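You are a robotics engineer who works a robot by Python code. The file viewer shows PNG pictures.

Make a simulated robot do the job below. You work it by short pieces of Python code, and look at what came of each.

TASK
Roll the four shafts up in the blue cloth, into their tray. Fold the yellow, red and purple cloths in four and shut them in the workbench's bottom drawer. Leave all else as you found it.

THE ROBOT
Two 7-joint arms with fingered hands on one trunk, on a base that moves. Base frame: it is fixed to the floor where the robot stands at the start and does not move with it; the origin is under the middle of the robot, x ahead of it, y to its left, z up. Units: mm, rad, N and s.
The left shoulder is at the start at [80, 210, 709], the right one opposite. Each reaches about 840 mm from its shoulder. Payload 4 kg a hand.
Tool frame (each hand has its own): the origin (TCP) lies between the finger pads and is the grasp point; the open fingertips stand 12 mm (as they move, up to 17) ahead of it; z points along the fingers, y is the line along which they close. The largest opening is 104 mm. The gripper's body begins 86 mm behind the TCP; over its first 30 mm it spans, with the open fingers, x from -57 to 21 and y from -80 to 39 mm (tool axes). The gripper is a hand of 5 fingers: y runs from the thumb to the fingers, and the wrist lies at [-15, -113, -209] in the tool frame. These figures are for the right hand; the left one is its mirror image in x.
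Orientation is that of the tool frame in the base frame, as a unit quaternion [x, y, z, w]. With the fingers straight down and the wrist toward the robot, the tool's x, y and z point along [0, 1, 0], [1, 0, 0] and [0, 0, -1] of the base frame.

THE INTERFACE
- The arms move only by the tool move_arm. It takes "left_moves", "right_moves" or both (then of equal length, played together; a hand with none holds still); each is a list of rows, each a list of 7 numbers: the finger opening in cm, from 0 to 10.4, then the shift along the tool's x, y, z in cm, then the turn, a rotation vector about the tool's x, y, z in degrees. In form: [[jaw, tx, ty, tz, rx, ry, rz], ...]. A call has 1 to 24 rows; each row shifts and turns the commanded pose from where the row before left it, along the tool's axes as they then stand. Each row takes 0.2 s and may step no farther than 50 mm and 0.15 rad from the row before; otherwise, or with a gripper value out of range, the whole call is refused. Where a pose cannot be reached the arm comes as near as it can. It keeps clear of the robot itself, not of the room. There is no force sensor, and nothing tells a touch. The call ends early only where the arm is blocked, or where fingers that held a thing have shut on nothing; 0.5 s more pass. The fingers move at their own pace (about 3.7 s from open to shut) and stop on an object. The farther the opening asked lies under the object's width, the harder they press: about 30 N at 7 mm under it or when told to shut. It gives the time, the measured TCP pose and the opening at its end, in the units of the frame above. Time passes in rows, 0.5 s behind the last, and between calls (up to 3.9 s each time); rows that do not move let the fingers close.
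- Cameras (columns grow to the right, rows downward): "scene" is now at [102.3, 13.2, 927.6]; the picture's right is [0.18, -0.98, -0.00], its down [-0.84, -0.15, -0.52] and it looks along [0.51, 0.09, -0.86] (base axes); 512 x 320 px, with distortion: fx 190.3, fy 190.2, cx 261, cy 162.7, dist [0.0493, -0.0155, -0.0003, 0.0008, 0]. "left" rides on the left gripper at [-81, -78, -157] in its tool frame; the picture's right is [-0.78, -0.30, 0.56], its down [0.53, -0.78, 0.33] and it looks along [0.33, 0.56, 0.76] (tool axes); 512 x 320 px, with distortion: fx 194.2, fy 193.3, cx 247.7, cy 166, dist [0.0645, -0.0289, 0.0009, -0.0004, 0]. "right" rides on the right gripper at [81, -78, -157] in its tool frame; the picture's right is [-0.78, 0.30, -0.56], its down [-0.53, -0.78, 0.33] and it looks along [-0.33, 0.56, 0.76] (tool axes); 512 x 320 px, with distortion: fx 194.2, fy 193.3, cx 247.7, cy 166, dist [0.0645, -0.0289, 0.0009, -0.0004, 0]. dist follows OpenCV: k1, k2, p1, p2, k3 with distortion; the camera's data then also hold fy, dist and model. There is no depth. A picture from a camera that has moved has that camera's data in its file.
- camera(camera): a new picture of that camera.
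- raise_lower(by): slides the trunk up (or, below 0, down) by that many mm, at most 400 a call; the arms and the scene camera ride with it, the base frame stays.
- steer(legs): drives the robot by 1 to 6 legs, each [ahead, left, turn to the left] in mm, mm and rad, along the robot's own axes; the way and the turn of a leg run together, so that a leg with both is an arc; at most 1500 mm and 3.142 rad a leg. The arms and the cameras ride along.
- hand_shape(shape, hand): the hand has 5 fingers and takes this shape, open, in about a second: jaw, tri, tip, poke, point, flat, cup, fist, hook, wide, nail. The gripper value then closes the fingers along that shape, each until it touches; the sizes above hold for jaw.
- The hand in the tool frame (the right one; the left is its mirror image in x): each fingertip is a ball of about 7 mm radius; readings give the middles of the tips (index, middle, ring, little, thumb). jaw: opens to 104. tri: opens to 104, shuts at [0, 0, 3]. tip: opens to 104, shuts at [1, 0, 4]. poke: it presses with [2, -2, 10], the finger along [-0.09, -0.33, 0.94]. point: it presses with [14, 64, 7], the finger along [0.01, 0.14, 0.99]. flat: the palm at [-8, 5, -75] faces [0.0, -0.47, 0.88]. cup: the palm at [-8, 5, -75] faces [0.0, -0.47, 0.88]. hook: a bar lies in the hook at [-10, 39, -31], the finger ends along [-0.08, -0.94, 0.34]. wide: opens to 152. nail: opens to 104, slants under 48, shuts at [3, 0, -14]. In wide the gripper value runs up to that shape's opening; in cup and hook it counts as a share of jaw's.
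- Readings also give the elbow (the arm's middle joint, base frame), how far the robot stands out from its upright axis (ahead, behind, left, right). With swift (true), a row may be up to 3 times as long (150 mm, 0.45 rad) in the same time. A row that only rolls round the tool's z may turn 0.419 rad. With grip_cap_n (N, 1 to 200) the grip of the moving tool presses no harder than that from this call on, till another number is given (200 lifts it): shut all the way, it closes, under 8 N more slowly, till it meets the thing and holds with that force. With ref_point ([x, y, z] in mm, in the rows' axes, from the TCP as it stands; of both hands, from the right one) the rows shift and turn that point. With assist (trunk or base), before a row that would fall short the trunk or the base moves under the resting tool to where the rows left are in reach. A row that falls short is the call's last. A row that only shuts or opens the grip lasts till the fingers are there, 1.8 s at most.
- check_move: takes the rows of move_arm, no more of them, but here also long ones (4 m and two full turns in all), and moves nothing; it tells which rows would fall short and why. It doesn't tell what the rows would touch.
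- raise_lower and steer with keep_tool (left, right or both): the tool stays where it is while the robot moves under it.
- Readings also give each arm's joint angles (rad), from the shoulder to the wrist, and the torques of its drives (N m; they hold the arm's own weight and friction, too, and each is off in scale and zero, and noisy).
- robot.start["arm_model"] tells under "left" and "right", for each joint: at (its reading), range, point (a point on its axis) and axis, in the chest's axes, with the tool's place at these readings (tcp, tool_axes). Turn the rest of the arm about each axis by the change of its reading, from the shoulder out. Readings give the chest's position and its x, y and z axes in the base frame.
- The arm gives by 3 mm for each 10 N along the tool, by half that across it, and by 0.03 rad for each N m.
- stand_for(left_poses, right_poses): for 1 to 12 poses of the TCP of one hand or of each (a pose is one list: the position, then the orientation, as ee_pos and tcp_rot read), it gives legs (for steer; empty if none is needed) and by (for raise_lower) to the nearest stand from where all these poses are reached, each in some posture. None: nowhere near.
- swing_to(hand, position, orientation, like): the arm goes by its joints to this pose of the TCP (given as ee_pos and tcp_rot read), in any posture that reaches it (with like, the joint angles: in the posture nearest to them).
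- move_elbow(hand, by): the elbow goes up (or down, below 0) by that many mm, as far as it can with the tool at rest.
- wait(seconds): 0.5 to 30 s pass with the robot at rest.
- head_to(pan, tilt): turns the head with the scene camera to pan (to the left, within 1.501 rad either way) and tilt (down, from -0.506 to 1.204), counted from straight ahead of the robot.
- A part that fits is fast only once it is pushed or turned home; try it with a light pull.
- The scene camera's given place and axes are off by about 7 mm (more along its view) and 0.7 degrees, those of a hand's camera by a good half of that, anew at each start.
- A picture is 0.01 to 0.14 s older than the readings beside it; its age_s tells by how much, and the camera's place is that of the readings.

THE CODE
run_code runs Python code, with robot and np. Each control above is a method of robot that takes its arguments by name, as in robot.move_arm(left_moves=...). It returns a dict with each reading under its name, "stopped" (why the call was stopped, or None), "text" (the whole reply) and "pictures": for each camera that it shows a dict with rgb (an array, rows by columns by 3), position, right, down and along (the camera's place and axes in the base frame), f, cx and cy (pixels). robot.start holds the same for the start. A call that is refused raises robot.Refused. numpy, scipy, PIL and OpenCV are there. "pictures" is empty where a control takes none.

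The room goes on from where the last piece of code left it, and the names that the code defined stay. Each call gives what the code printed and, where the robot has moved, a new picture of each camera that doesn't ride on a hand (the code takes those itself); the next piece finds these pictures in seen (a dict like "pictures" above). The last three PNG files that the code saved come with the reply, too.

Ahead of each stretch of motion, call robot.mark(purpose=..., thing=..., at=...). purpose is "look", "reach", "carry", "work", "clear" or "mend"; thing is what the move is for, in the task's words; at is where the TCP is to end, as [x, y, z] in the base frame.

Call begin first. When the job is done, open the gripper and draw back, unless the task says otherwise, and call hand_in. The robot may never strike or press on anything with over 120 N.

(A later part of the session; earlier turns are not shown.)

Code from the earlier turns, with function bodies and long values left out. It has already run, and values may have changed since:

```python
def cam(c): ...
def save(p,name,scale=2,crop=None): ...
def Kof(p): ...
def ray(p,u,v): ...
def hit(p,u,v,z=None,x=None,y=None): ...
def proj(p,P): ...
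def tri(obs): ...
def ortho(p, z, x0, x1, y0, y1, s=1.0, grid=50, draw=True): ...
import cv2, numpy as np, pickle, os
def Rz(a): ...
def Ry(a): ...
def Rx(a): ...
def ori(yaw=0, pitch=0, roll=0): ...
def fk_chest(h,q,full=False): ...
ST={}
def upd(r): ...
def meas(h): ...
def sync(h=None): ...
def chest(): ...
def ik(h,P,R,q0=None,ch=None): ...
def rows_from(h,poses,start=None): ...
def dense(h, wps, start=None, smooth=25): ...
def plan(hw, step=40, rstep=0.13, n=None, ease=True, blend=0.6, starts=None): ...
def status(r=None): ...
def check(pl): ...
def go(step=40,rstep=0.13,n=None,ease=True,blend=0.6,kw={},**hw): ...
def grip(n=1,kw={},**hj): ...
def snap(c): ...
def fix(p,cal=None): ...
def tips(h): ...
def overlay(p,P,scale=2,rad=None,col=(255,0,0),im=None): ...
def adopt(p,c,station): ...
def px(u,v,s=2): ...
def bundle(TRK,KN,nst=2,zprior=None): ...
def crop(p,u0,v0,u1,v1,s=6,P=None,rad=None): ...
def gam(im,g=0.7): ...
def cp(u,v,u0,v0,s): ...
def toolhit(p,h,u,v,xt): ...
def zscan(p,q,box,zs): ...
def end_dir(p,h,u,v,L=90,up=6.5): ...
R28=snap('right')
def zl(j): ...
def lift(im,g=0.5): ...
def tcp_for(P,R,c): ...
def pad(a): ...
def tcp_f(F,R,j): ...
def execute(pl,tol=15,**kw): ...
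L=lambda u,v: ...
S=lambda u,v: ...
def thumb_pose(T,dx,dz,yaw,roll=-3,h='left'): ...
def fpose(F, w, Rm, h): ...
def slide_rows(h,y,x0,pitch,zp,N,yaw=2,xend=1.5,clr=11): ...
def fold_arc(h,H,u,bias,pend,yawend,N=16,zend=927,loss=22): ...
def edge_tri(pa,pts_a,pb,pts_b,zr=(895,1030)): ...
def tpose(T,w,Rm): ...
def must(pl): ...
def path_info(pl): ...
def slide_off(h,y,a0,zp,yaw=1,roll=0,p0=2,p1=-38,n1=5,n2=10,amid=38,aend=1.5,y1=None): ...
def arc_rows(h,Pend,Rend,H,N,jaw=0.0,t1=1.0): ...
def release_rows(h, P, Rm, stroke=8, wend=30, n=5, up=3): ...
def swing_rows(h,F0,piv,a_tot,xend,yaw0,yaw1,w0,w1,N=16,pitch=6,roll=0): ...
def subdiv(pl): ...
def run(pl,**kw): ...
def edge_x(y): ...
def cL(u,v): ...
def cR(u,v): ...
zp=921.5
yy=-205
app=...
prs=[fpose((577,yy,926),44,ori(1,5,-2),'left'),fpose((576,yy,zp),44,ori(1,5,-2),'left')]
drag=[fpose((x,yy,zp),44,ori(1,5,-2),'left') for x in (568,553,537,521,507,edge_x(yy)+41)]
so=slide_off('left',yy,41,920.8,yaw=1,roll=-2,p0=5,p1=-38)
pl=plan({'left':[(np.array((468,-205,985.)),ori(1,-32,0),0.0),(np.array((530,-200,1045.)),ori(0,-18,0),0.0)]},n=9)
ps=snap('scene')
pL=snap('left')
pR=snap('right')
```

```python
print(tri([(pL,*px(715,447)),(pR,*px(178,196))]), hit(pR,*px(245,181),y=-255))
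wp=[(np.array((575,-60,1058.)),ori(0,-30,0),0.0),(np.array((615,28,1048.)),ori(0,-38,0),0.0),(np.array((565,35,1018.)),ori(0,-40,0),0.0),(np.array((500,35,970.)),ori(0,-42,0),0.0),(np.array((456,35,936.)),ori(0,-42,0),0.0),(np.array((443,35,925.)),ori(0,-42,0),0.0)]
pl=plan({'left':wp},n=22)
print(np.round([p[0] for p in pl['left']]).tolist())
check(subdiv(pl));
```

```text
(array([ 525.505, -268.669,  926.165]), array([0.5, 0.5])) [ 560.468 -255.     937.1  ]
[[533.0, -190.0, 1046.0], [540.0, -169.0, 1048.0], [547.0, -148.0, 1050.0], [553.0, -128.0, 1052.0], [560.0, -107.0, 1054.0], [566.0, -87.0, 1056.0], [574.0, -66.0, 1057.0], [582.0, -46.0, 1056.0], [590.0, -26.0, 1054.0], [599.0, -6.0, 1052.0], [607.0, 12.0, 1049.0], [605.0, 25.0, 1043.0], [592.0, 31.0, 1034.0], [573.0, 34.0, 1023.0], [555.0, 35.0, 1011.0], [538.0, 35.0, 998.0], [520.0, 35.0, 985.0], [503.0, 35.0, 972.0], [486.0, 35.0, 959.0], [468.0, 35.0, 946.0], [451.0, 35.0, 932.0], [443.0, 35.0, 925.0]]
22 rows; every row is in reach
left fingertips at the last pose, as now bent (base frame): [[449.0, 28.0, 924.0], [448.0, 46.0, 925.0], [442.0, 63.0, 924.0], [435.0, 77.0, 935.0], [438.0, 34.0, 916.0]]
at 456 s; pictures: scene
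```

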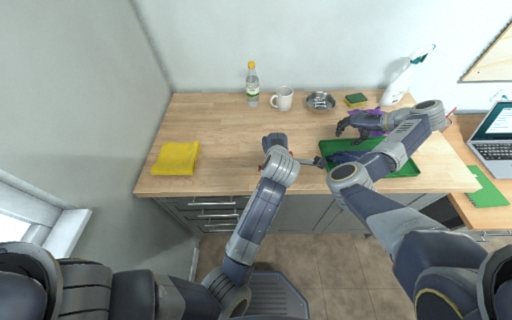

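```python
robot.mark(purpose='carry',thing='red cloth',at=[443,35,925])
run(pl)
ps=snap('scene');pL=snap('left');pR=snap('right')
save(crop(pL,190,100,380,280,5),'a.png',1)
save(ortho(ps,918,380,720,-100,330,s=2.4),'b.png',1)
save(pR,'c.png',2)
```

```text
22 rows; every row is in reach
left fingertips at the last pose, as now bent (base frame): [[449.0, 28.0, 924.0], [448.0, 46.0, 925.0], [442.0, 63.0, 924.0], [435.0, 77.0, 935.0], [438.0, 34.0, 916.0]]
t=460.9 | L [442.   34.8 925.2] w=0.0 err [-1.  -0.2  0.2] 0.2deg | R [ 620.  -459.8 1019.8] w=44.6 err [ 0.   0.2 -0.2] 0.3deg
at 461 s; pictures: scene, a.png, b.png, c.png
```

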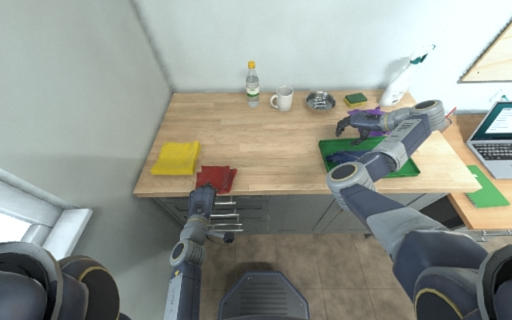

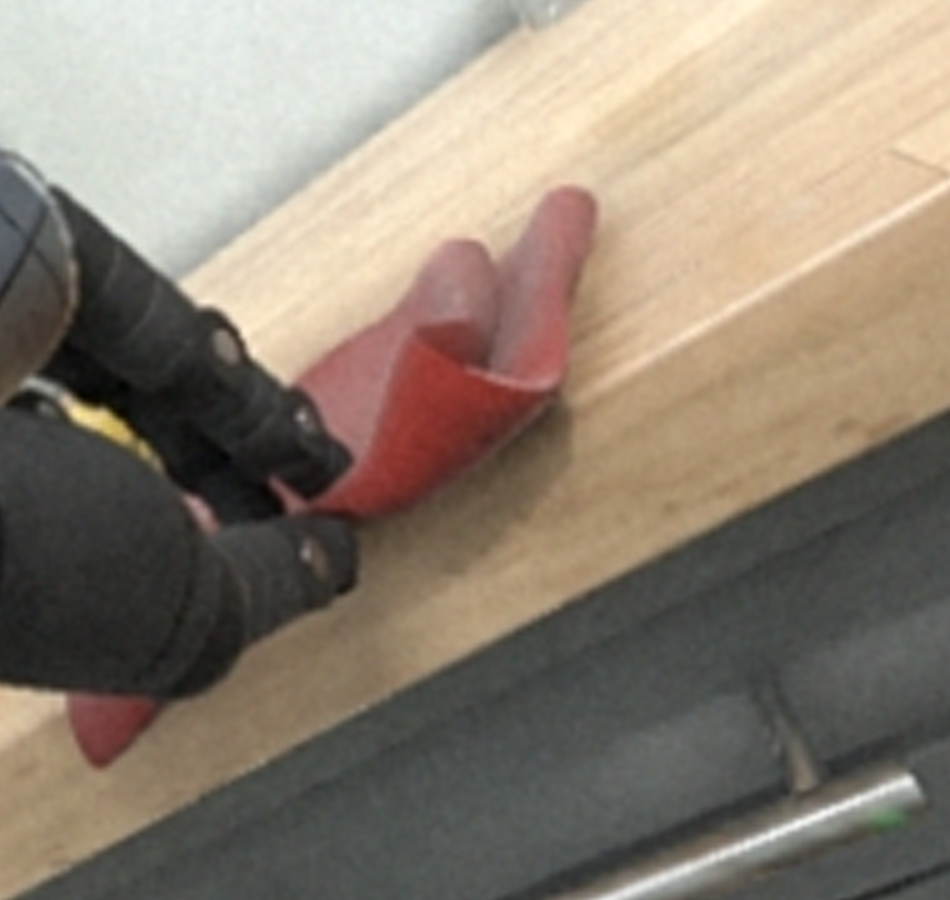

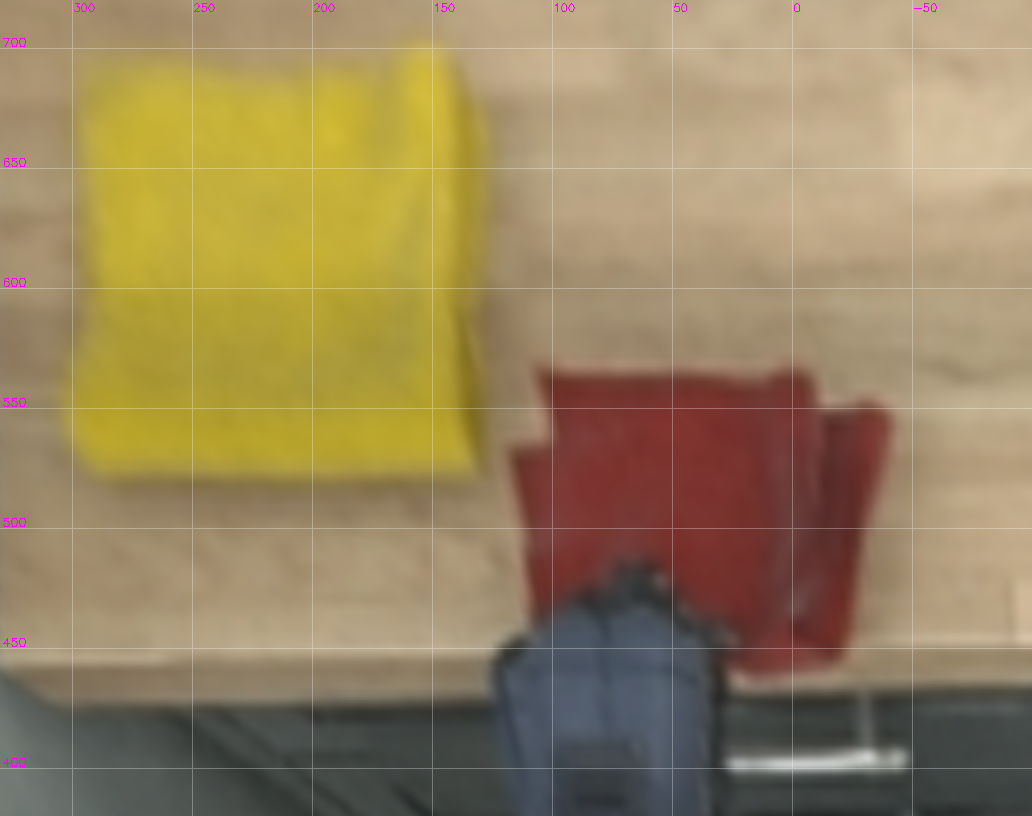

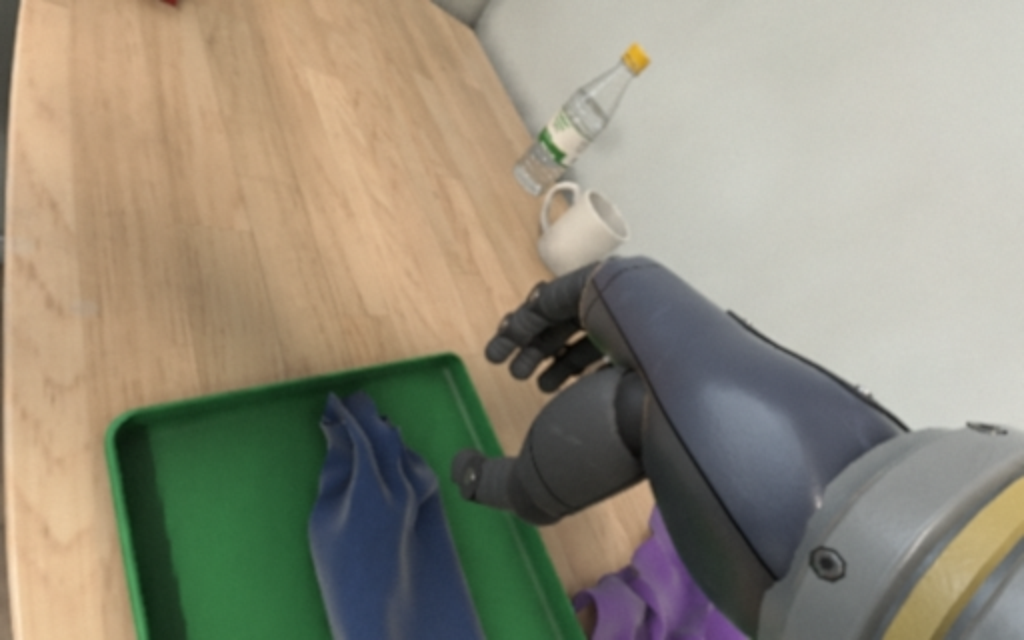

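```python
R42=ori(0,-42,0)
rows=[(np.array((443,35,925.5)),R42,1.5),(np.array((442,35,926.)),R42,2.8),(np.array((438,35,927.)),R42,4.0),(np.array((428,35,931.)),R42,4.6),(np.array((418,36,945.)),ori(0,-38,0),4.6),(np.array((418,40,975.)),ori(0,-31,0),4.6),(np.array((428,48,1005.)),ori(0,-24,0),4.6),(np.array((440,55,1020.)),ori(0,-18,0),4.6)]
robot.mark(purpose='clear',thing='red cloth',at=[440,55,1020])
run({'left':rows})
ps=snap('scene');pL=snap('left');pR=snap('right')
save(pL,'a.png',2)
save(np.hstack([ortho(ps,918,400,600,-70,150,s=3,grid=20),ortho(pL,918,400,600,-70,150,s=3,grid=20)]),'b.png',1)
```

```text
8 rows; every row is in reach
left fingertips at the last pose, as now bent (base frame): [[445.0, 48.0, 1016.0], [445.0, 66.0, 1017.0], [439.0, 83.0, 1019.0], [437.0, 97.0, 1032.0], [431.0, 54.0, 1014.0]]
t=464.3 | L [ 439.5   55.1 1019.6] w=46.1 err [-0.5  0.1 -0.4] 0.3deg | R [ 620.3 -459.9 1019.6] w=44.6 err [ 0.3  0.1 -0.4] 0.3deg
at 464 s; pictures: scene, a.png, b.png
```

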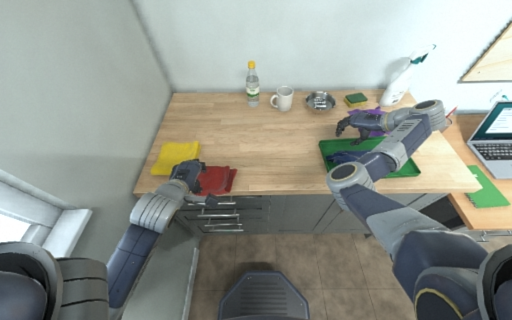

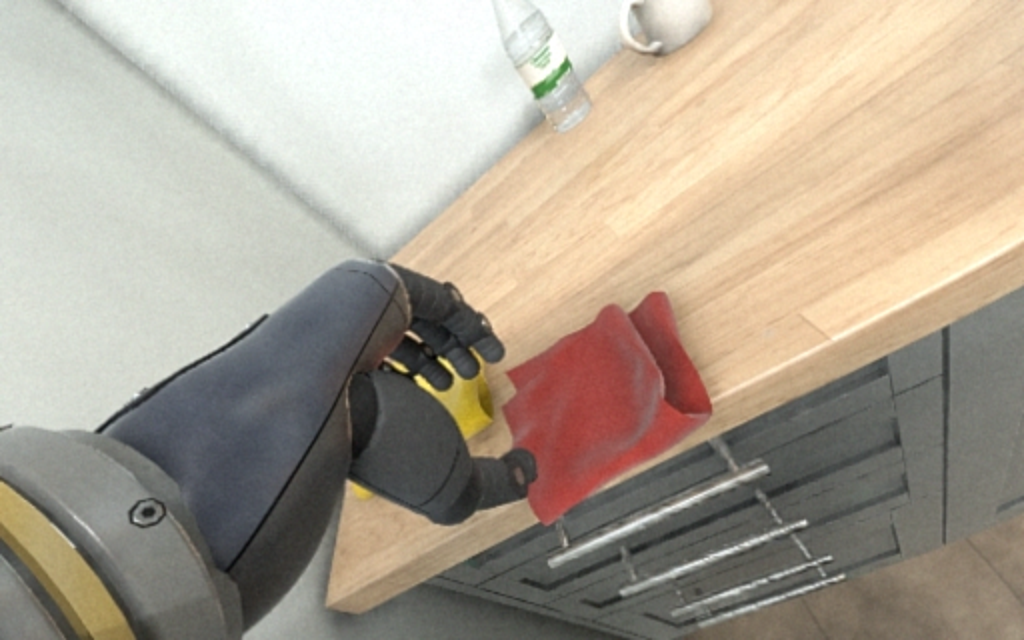

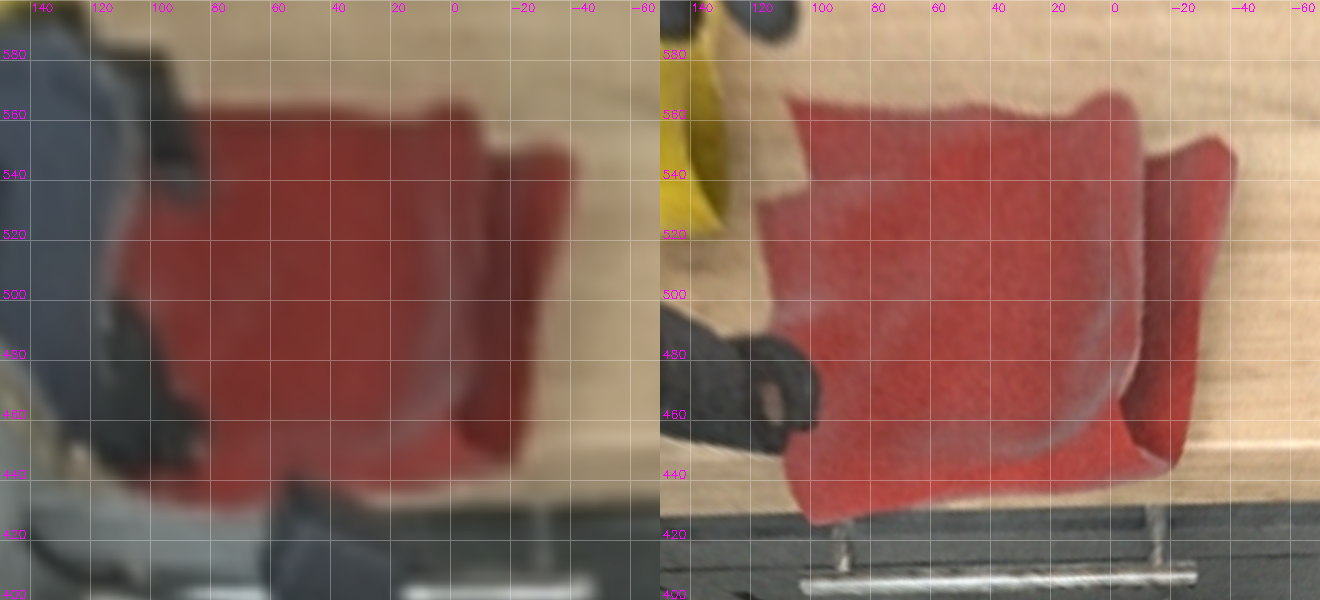

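```python
a=crop(pL,240,135,370,270,8).astype(np.float32)
g=cv2.GaussianBlur(a,(0,0),14)
save(np.clip(a+1.3*(a-g),0,255).astype(np.uint8),'a.png',1)
```

```text
at 464 s; pictures: a.png
```

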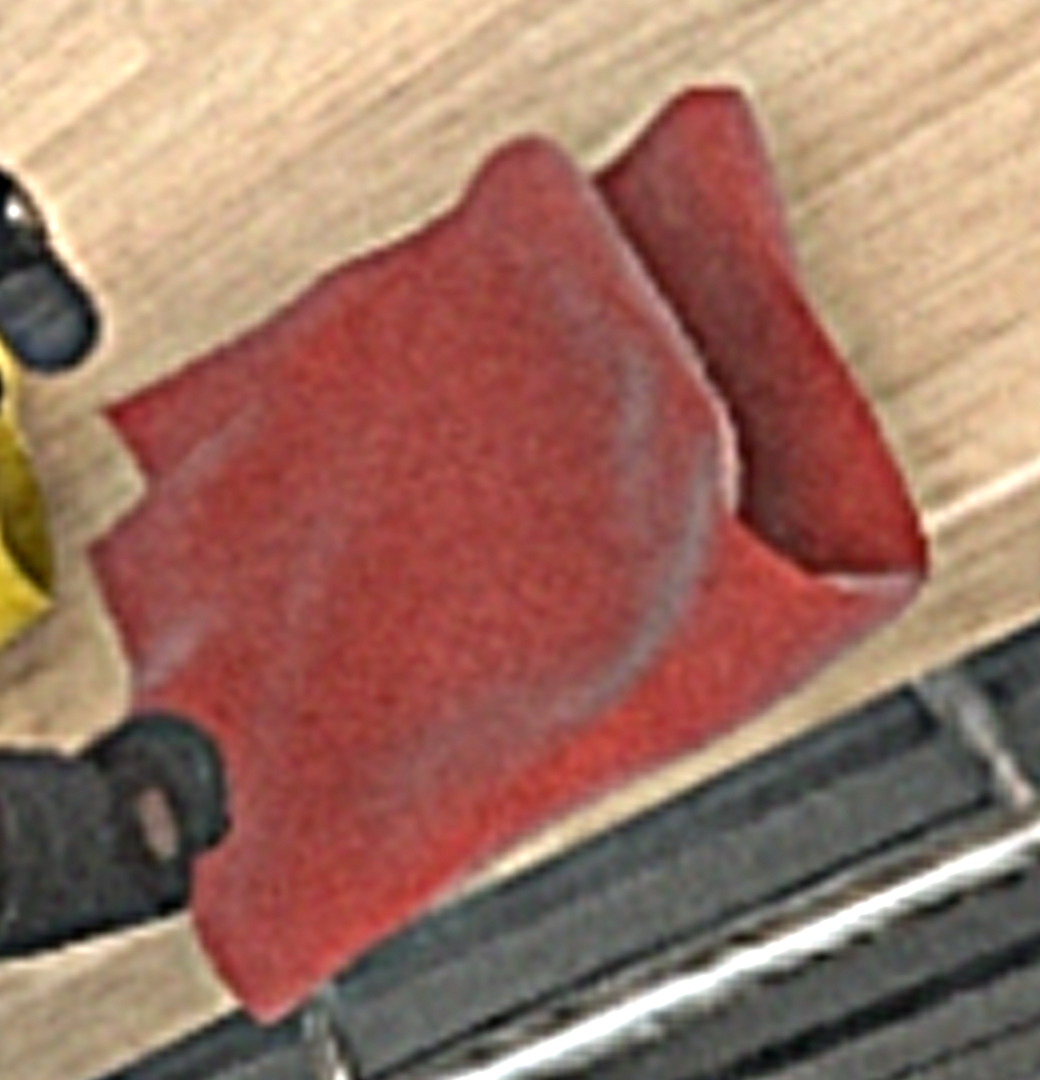

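```python
Rs=ori(0,20,0)
app=plan({'left':[fpose((530,45,975),46,ori(0,10,0),'left'),fpose((546,34,937),46,Rs,'left')]},n=7)['left']
pts=[(546,27,931.5),(545,19,931),(544,11,931),(542,3,931),(540,-5,931.5),(538,-13,932.5),(536,-21,934),(534,-29,937),(532,-36,944),(530,-42,958),(528,-48,976)]
sw=[fpose(p,46,Rs,'left') for p in pts]
robot.mark(purpose='mend',thing='red cloth',at=[float(v) for v in sw[-1][0]])
run({'left':app+sw})
ps=snap('scene');pL=snap('left');pR=snap('right')
save(pL,'a.png',2)
save(np.hstack([ortho(ps,918,400,600,-70,150,s=3,grid=20),ortho(pL,918,400,600,-70,150,s=3,grid=20)]),'b.png',1)
```

```text
18 rows; every row is in reach
left fingertips at the last pose, as now bent (base frame): [[526.0, -54.0, 975.0], [526.0, -37.0, 975.0], [528.0, -20.0, 978.0], [534.0, -6.0, 990.0], [469.0, -48.0, 997.0]]
t=468.7 | L [499.5 -48.6 989.4] w=46.1 err [-1.4 -0.6 -0.7] 0.3deg | R [ 620.2 -460.2 1019.7] w=44.6 err [ 0.2 -0.2 -0.3] 0.3deg
at 469 s; pictures: scene, a.png, b.png
```

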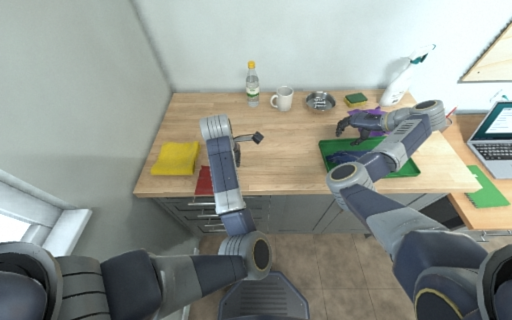

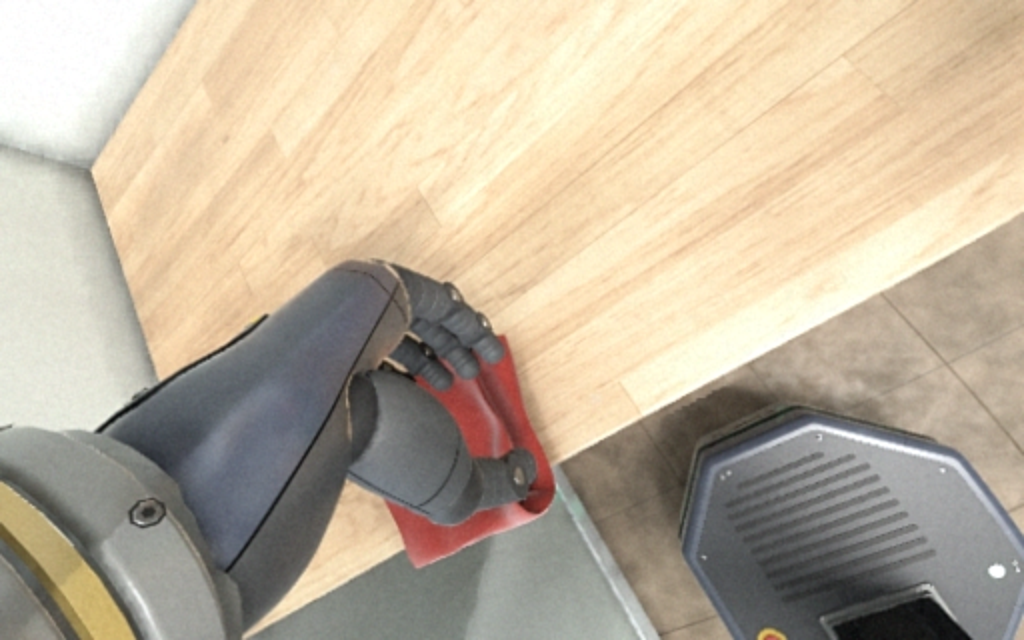

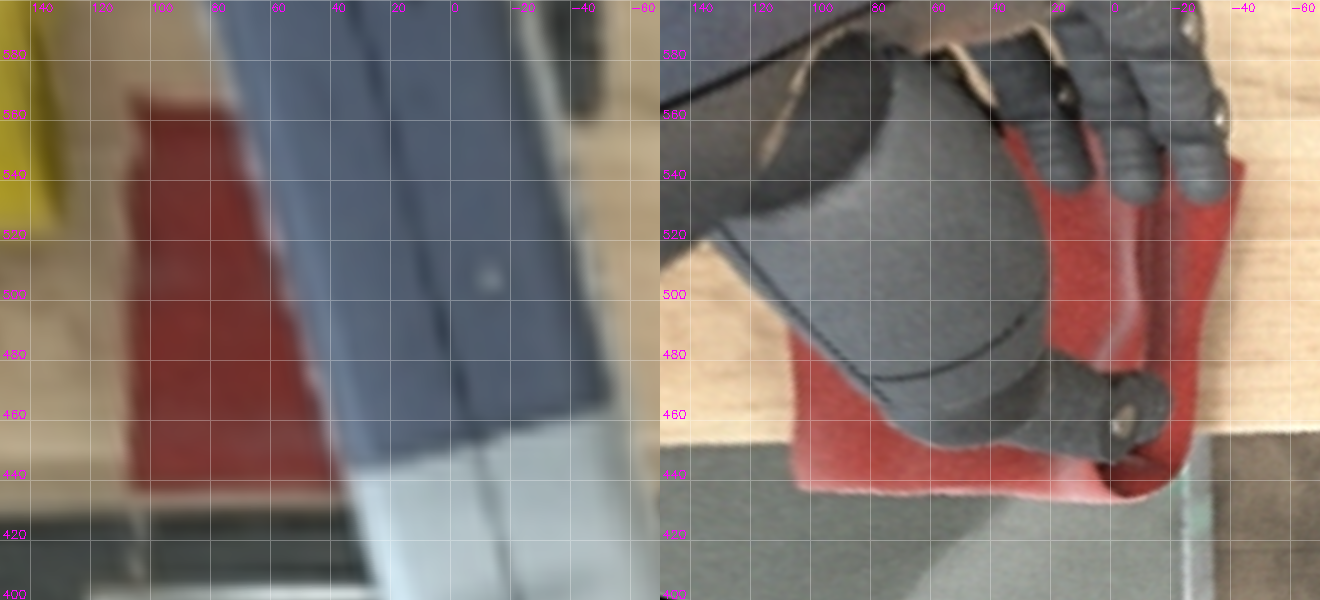

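```python
robot.mark(purpose='reach',thing='purple cloth',at=[690,-560,1050])
upd(robot.steer(legs=[[0,-90,0]]));sync()
pl=plan({'right':[(np.array((680,-560,1060.)),ori(0,-15),3.0)],'left':[(np.array((500,-150,1010.)),ori(-15,0),4.5)]},n=8)
run(pl)
print(ST['robot x, y, heading'])
ps=snap('scene');pL=snap('left');pR=snap('right')
save(ps,'a.png',2)
save(pR,'b.png',2)
save(np.hstack([ortho(ps,918,660,1060,-850,-450,s=1.6),ortho(pR,918,660,1060,-850,-450,s=1.6)]),'c.png',1)
```

```text
8 rows; every row is in reach
left fingertips at the last pose, as now bent (base frame): [[527.0, -162.0, 1006.0], [531.0, -146.0, 1006.0], [537.0, -130.0, 1009.0], [541.0, -117.0, 1022.0], [470.0, -141.0, 1007.0]]
right fingertips at the last pose, as now bent (base frame): [[710.0, -553.0, 1064.0], [710.0, -570.0, 1064.0], [708.0, -587.0, 1068.0], [706.0, -602.0, 1080.0], [651.0, -559.0, 1050.0]]
t=473.1 | L [ 500.2 -148.2 1010. ] w=46.1 err [0.2 1.8 0. ] 0.2deg | R [ 679.4 -559.6 1059.9] w=29.9 err [-0.6  0.4 -0.1] 0.2deg 
[17.5, -241.4, 0.0]
at 473 s; pictures: scene, a.png, b.png, c.png
```

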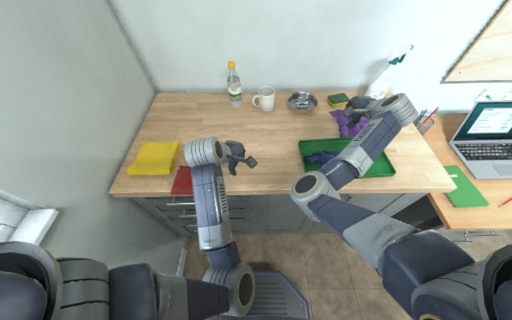

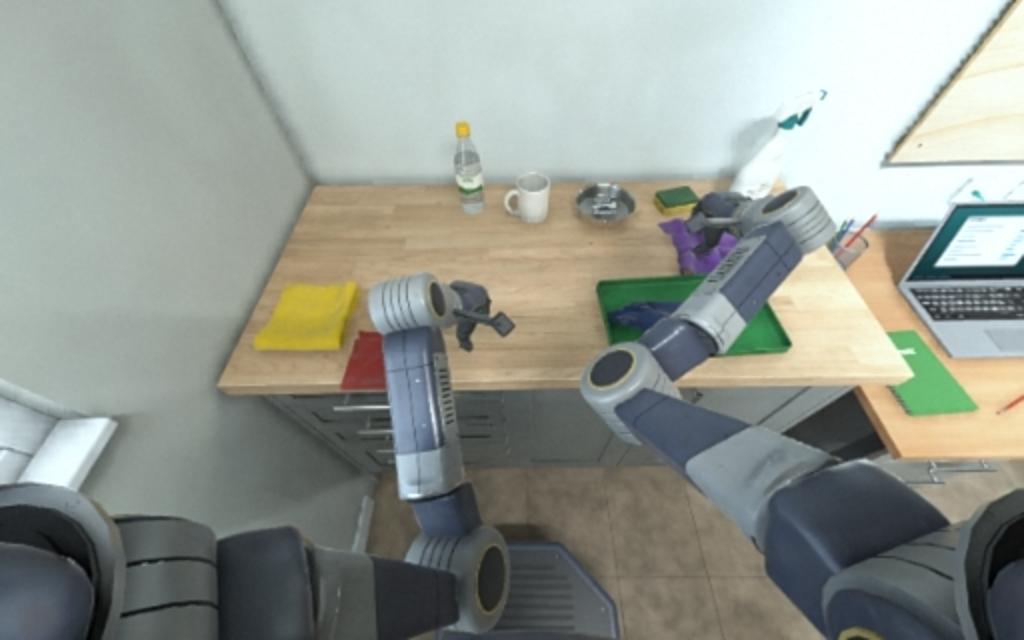

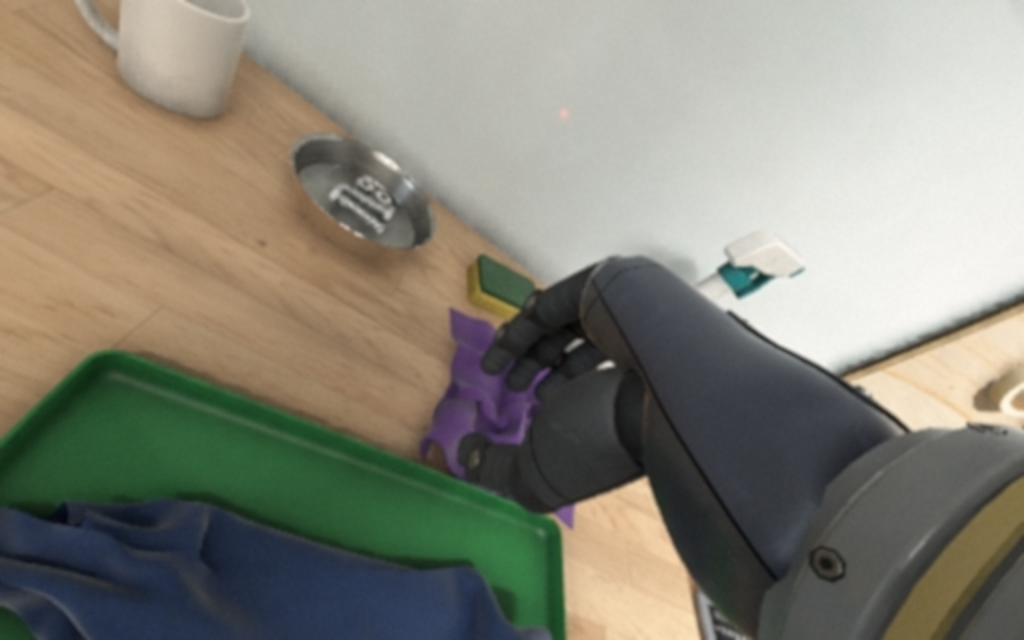

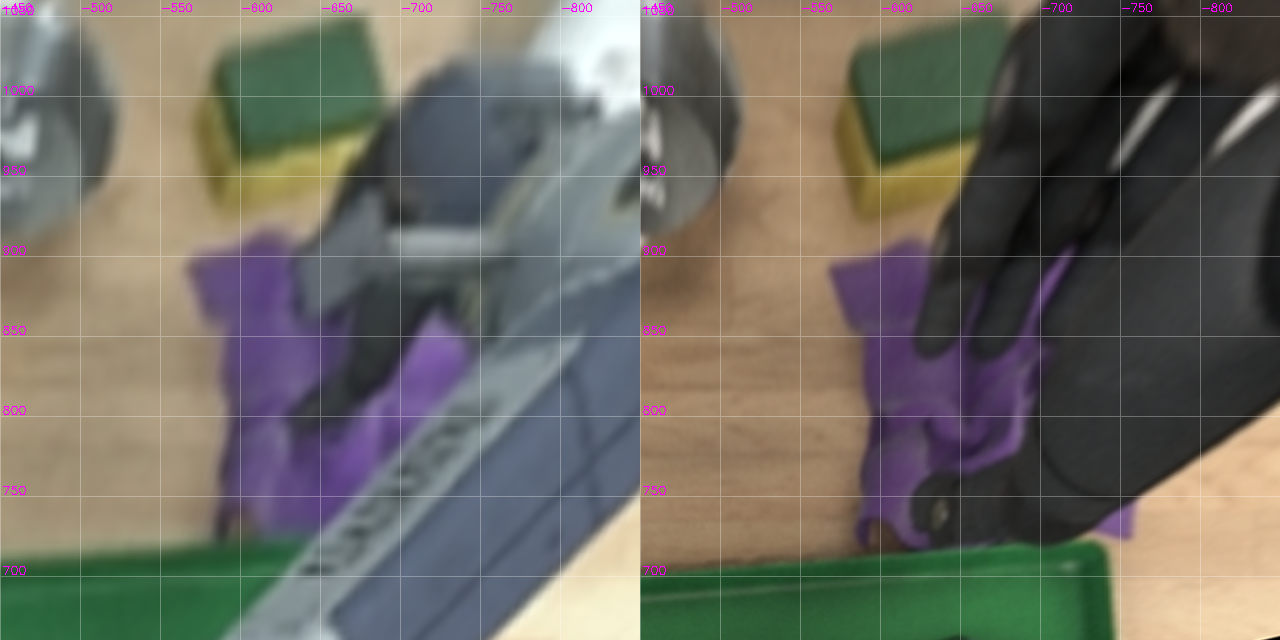

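```python
cands=[]
for k,v in list(globals().items()):
    if isinstance(v,dict) and 'rgb' in v and 'position' in v:
        im=v['rgb'].astype(int)
        m=((im[...,2]>im[...,1]+35)&(im[...,0]>im[...,1]+15)&(im[...,2]>im[...,0]+10)).sum()
        cands.append((m,k,np.round(v['position'])))
cands.sort(key=lambda t:-t[0])
for c in cands[:8]: print(c)
save(pL,'a.png',2)
save(np.vstack([np.hstack([globals()[cands[i][1]]['rgb'],globals()[cands[i+1][1]]['rgb']]) for i in (0,2)]),'b.png',1.5)
```

```text
(np.int64(2807), 'R28', array([ 505., -485., 1062.]))
(np.int64(2553), 'R27', array([ 483., -489., 1077.]))
(np.int64(2476), 'R24', array([ 533., -483., 1063.]))
(np.int64(1799), 'R55', array([ 440., -242., 1090.]))
(np.int64(1793), 'R56', array([ 411., -248., 1090.]))
(np.int64(1762), 'R23', array([ 519., -484., 1093.]))
(np.int64(1748), 'R12', array([ 570., -481., 1063.]))
(np.int64(1677), 'R19', array([ 561., -477., 1070.]))
at 473 s; pictures: a.png, b.png
```

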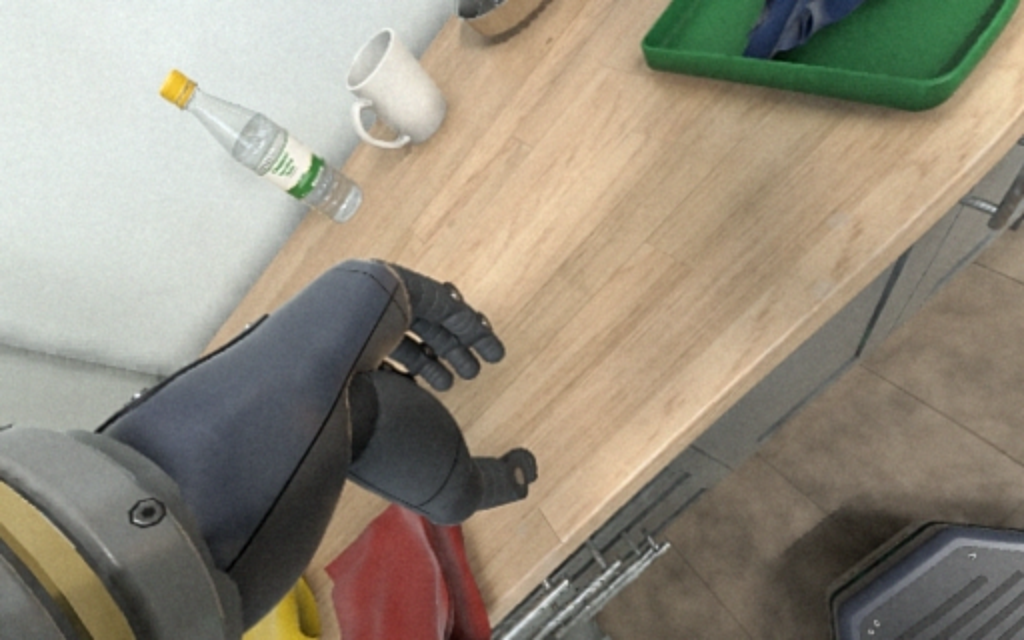

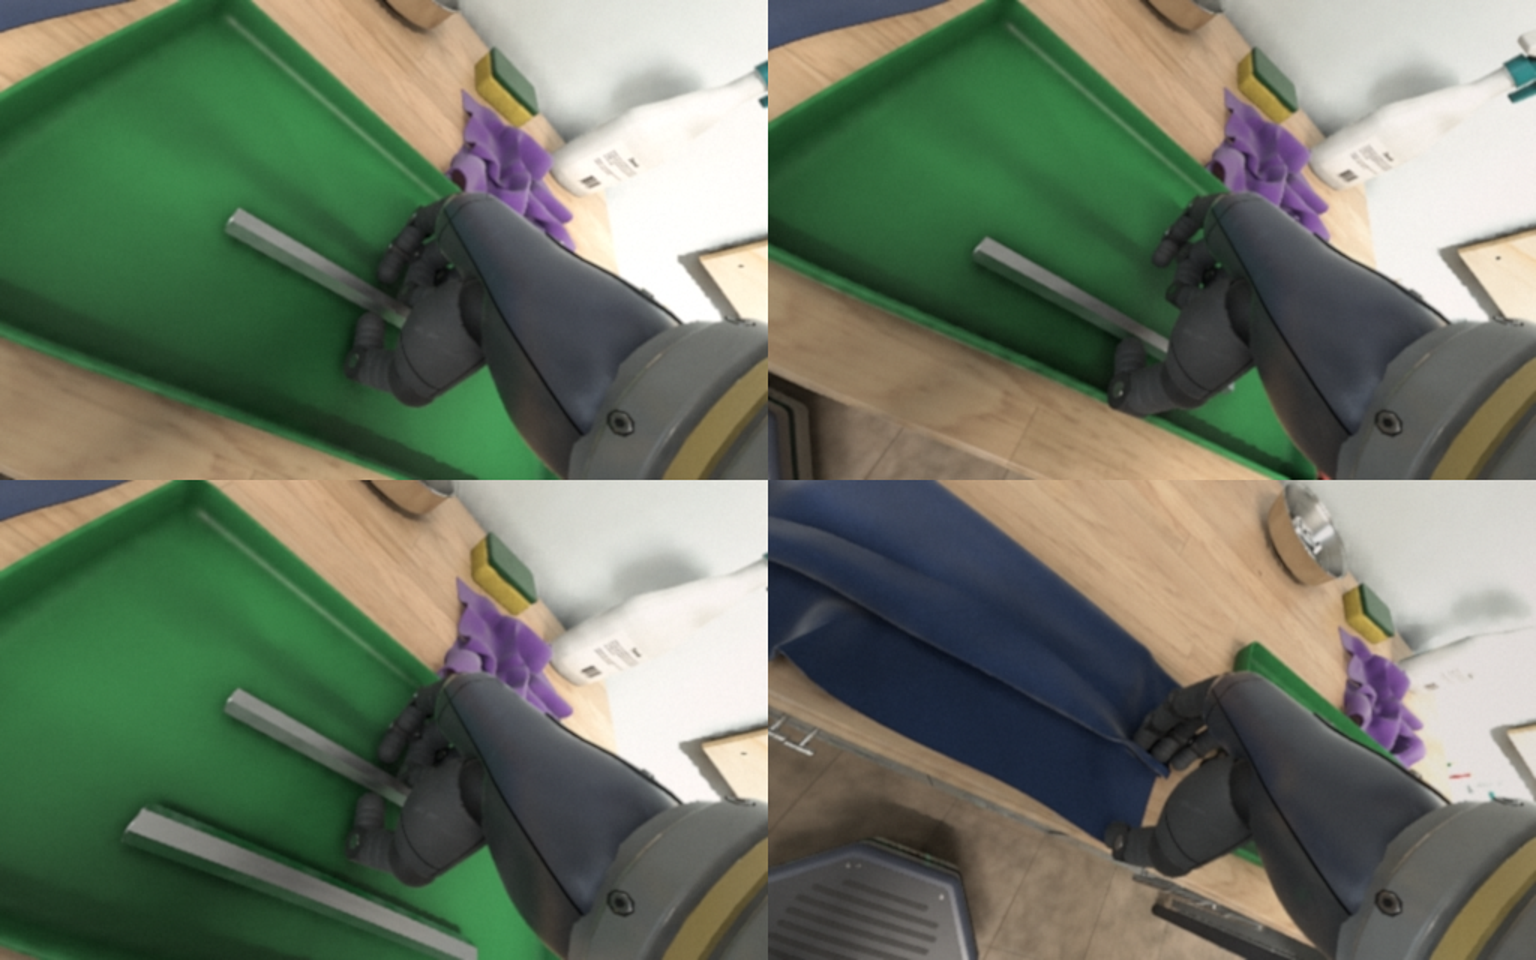

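```python
sc=[c for c in cands if c[2][2]>1400][:3];print(sc)
save(np.hstack([crop(R28,285,45,405,180,6),crop(pR,195,140,315,275,6)]),'a.png',1)
save(np.hstack([ortho(globals()[c[1]],920,680,1000,-830,-530,s=1.7) for c in sc]),'b.png',1)
```

```text
[(np.int64(611), 'old', array([  94., -217., 1563.])), (np.int64(480), 'S2', array([ 128.,  -30., 1408.])), (np.int64(480), 's2', array([ 121.,  -24., 1409.]))]
at 473 s; pictures: a.png, b.png
```

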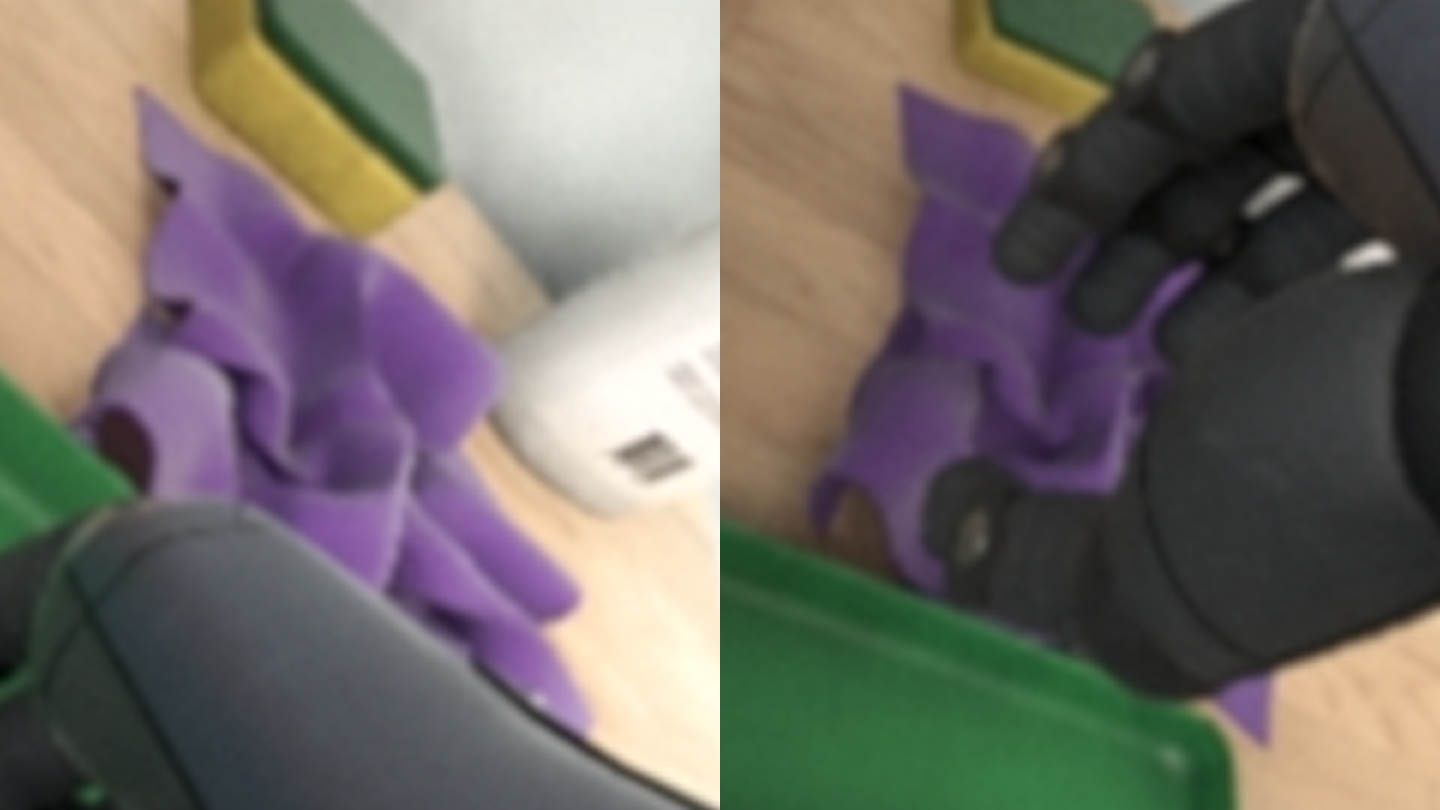

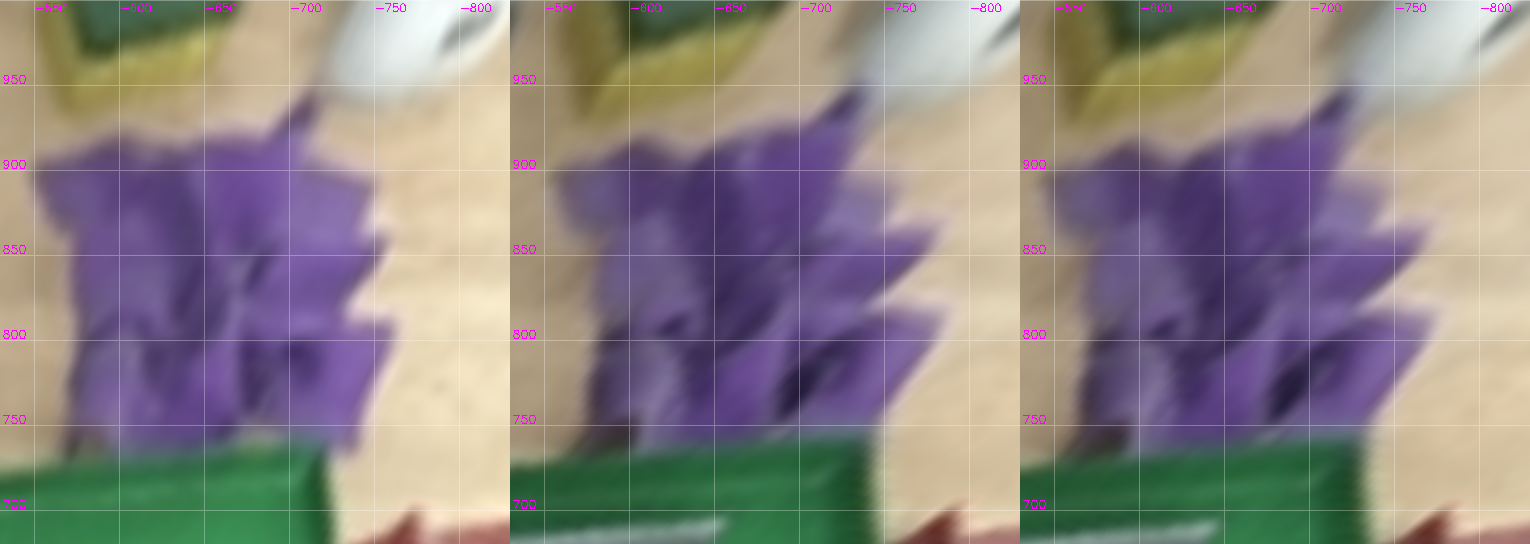

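```python
robot.mark(purpose='reach',thing='purple cloth',at=[868,-585,960])
upd(robot.steer(legs=[[110,0,0]]));sync()
print(ST['robot x, y, heading'])
pl=plan({'right':[(np.array((850,-578,985.)),ori(-22,-10),0.6)],'left':[(np.array((610,30,1040.)),ori(-50,-10),4.5)]},n=7)
run(pl)
ps=snap('scene');pL=snap('left');pR=snap('right')
save(np.vstack([pL['rgb'],pR['rgb']]),'b.png',2)
save(np.hstack([ortho(ps,913,660,1060,-850,-450,s=1.6),ortho(pR,913,660,1060,-850,-450,s=1.6)]),'c.png',1)
print(tips('right'),ST['right_elbow'],ST['left_elbow'])
```

```text
[130.5, -237.4, 0.008]
7 rows; every row is in reach
left fingertips at the last pose, as now bent (base frame): [[624.0, 3.0, 1041.0], [637.0, 14.0, 1041.0], [651.0, 24.0, 1044.0], [660.0, 34.0, 1057.0], [590.0, 53.0, 1031.0]]
right fingertips at the last pose, as now bent (base frame): [[873.0, -580.0, 986.0], [867.0, -596.0, 986.0], [861.0, -612.0, 990.0], [855.0, -626.0, 1002.0], [831.0, -570.0, 979.0]]
t=477.0 | L [ 609.3   30.2 1039.3] w=46.1 err [-0.7  0.2 -0.7] 0.3deg | R [ 850.2 -577.4  985.5] w=9.4 err [0.2 0.6 0.5] 0.3deg 
[[ 860.825 -575.35   985.891]
 [ 853.789 -591.059  985.346]
 [ 848.797 -607.262  987.917]
 [ 842.916 -620.796  999.499]
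 [ 848.142 -575.38   984.507]] [450.0, -373.0, 1164.0] [364.0, -49.0, 1072.0]
at 477 s; pictures: scene, b.png, c.png
```

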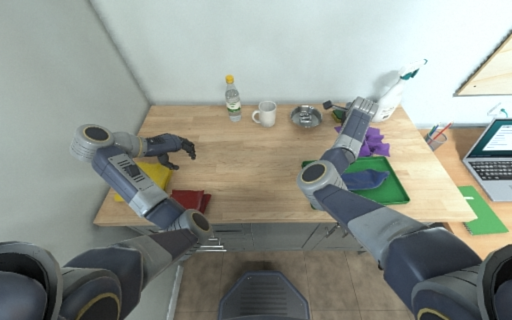

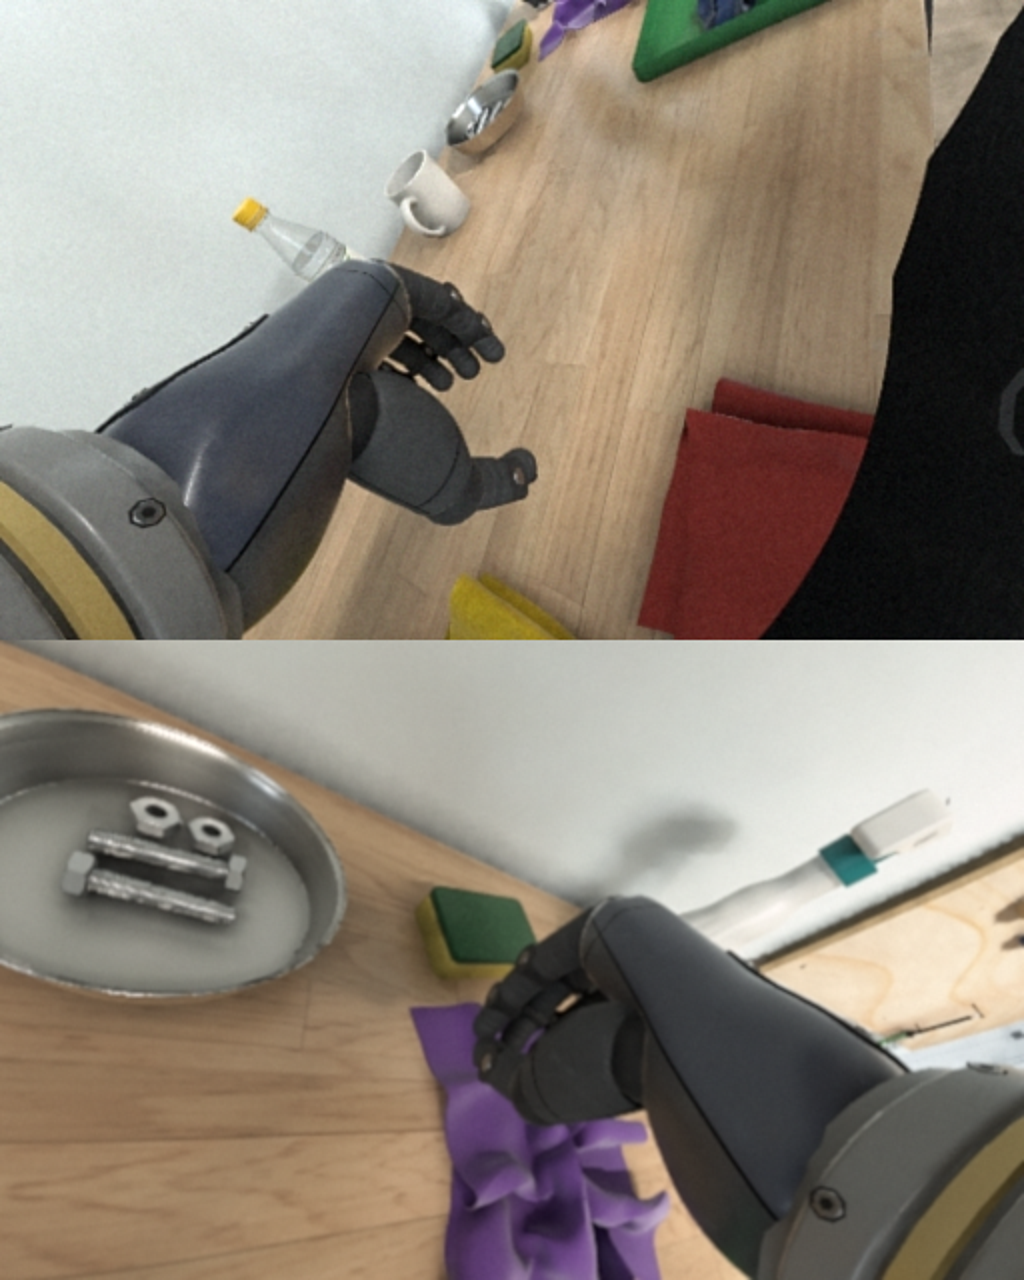

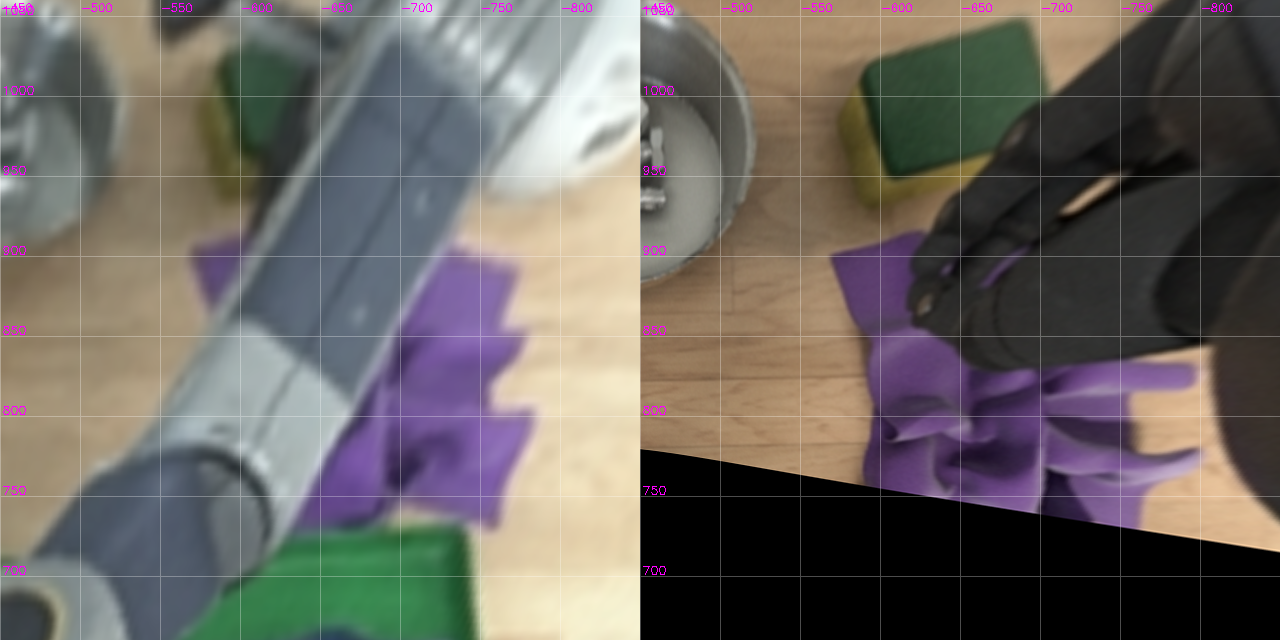

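```python
print(ST['right_fingertips'])
tp=np.array(ST['right_fingertips'])
def zc(Rm): 
    d=(Rm@tp.T).T[:,2];return d
print(np.round(zc(ori(-22,-10)),1),np.round(zc(ori(-22,-6)),1))
```

```text
[[5.9, 9.0, 1.2], [-11.3, 8.3, 1.7], [-28.2, 10.2, -0.5], [-43.0, 11.9, -11.9], [1.1, -2.8, 0.5]]
[ 0.4 -0.2  2.3 13.8 -1. ] [-0.3 -0.8  1.6 13.1 -0.8]
at 477 s; pictures: none, as the robot has not moved
```

```python
zp=916.0
dn=plan({'right':[(np.array((878,-591,940.)),ori(-22,-9),0.6)]},n=3)['right']+[(np.array((881,-593,925.)),ori(-22,-9),0.6),(np.array((881,-593,zp)),ori(-22,-9),0.6)]
st={'right':(np.array((881,-593,zp)),ori(-22,-9))}
wp=[(np.array((862,-520,zp)),ori(-16,-8),0.6),(np.array((832,-420,zp)),ori(-6,-8),0.6),(np.array((790,-315,zp)),ori(6,-8),0.6),(np.array((730,-225,zp)),ori(18,-8),0.6)]
try:
    dr=plan({'right':wp},n=18,starts=st)['right']
except Exception as e:
    print('starts?',e)
print(np.round([p[0] for p in dr]).tolist())
check(subdiv({'right':dn+dr}));
```

```text
[[878.0, -582.0, 916.0], [872.0, -559.0, 916.0], [866.0, -536.0, 916.0], [860.0, -513.0, 916.0], [853.0, -491.0, 916.0], [846.0, -468.0, 916.0], [840.0, -445.0, 916.0], [832.0, -423.0, 916.0], [824.0, -401.0, 916.0], [816.0, -379.0, 916.0], [807.0, -357.0, 916.0], [798.0, -335.0, 916.0], [788.0, -314.0, 916.0], [776.0, -294.0, 916.0], [763.0, -274.0, 916.0], [750.0, -254.0, 916.0], [737.0, -235.0, 916.0], [730.0, -225.0, 916.0]]
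23 rows; every row is in reach
right fingertips at the last pose, as now bent (base frame): [[736.0, -216.0, 915.0], [742.0, -232.0, 915.0], [748.0, -248.0, 918.0], [753.0, -262.0, 930.0], [727.0, -225.0, 916.0]]
at 477 s; pictures: scene
```

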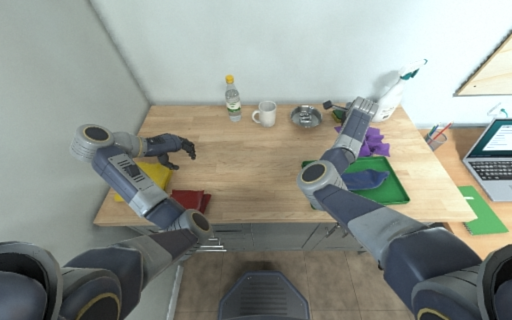

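```python
print(pR['position'])
for z in (940,950):
    save(np.hstack([ortho(ps,z,820,1060,-560,-320,s=2.5,grid=20),ortho(pR,z,820,1060,-560,-320,s=2.5,grid=20)]),'a.png' if z==940 else 'b.png',1)
```

```text
[ 783.883 -463.001 1125.721]
at 477 s; pictures: a.png, b.png
```

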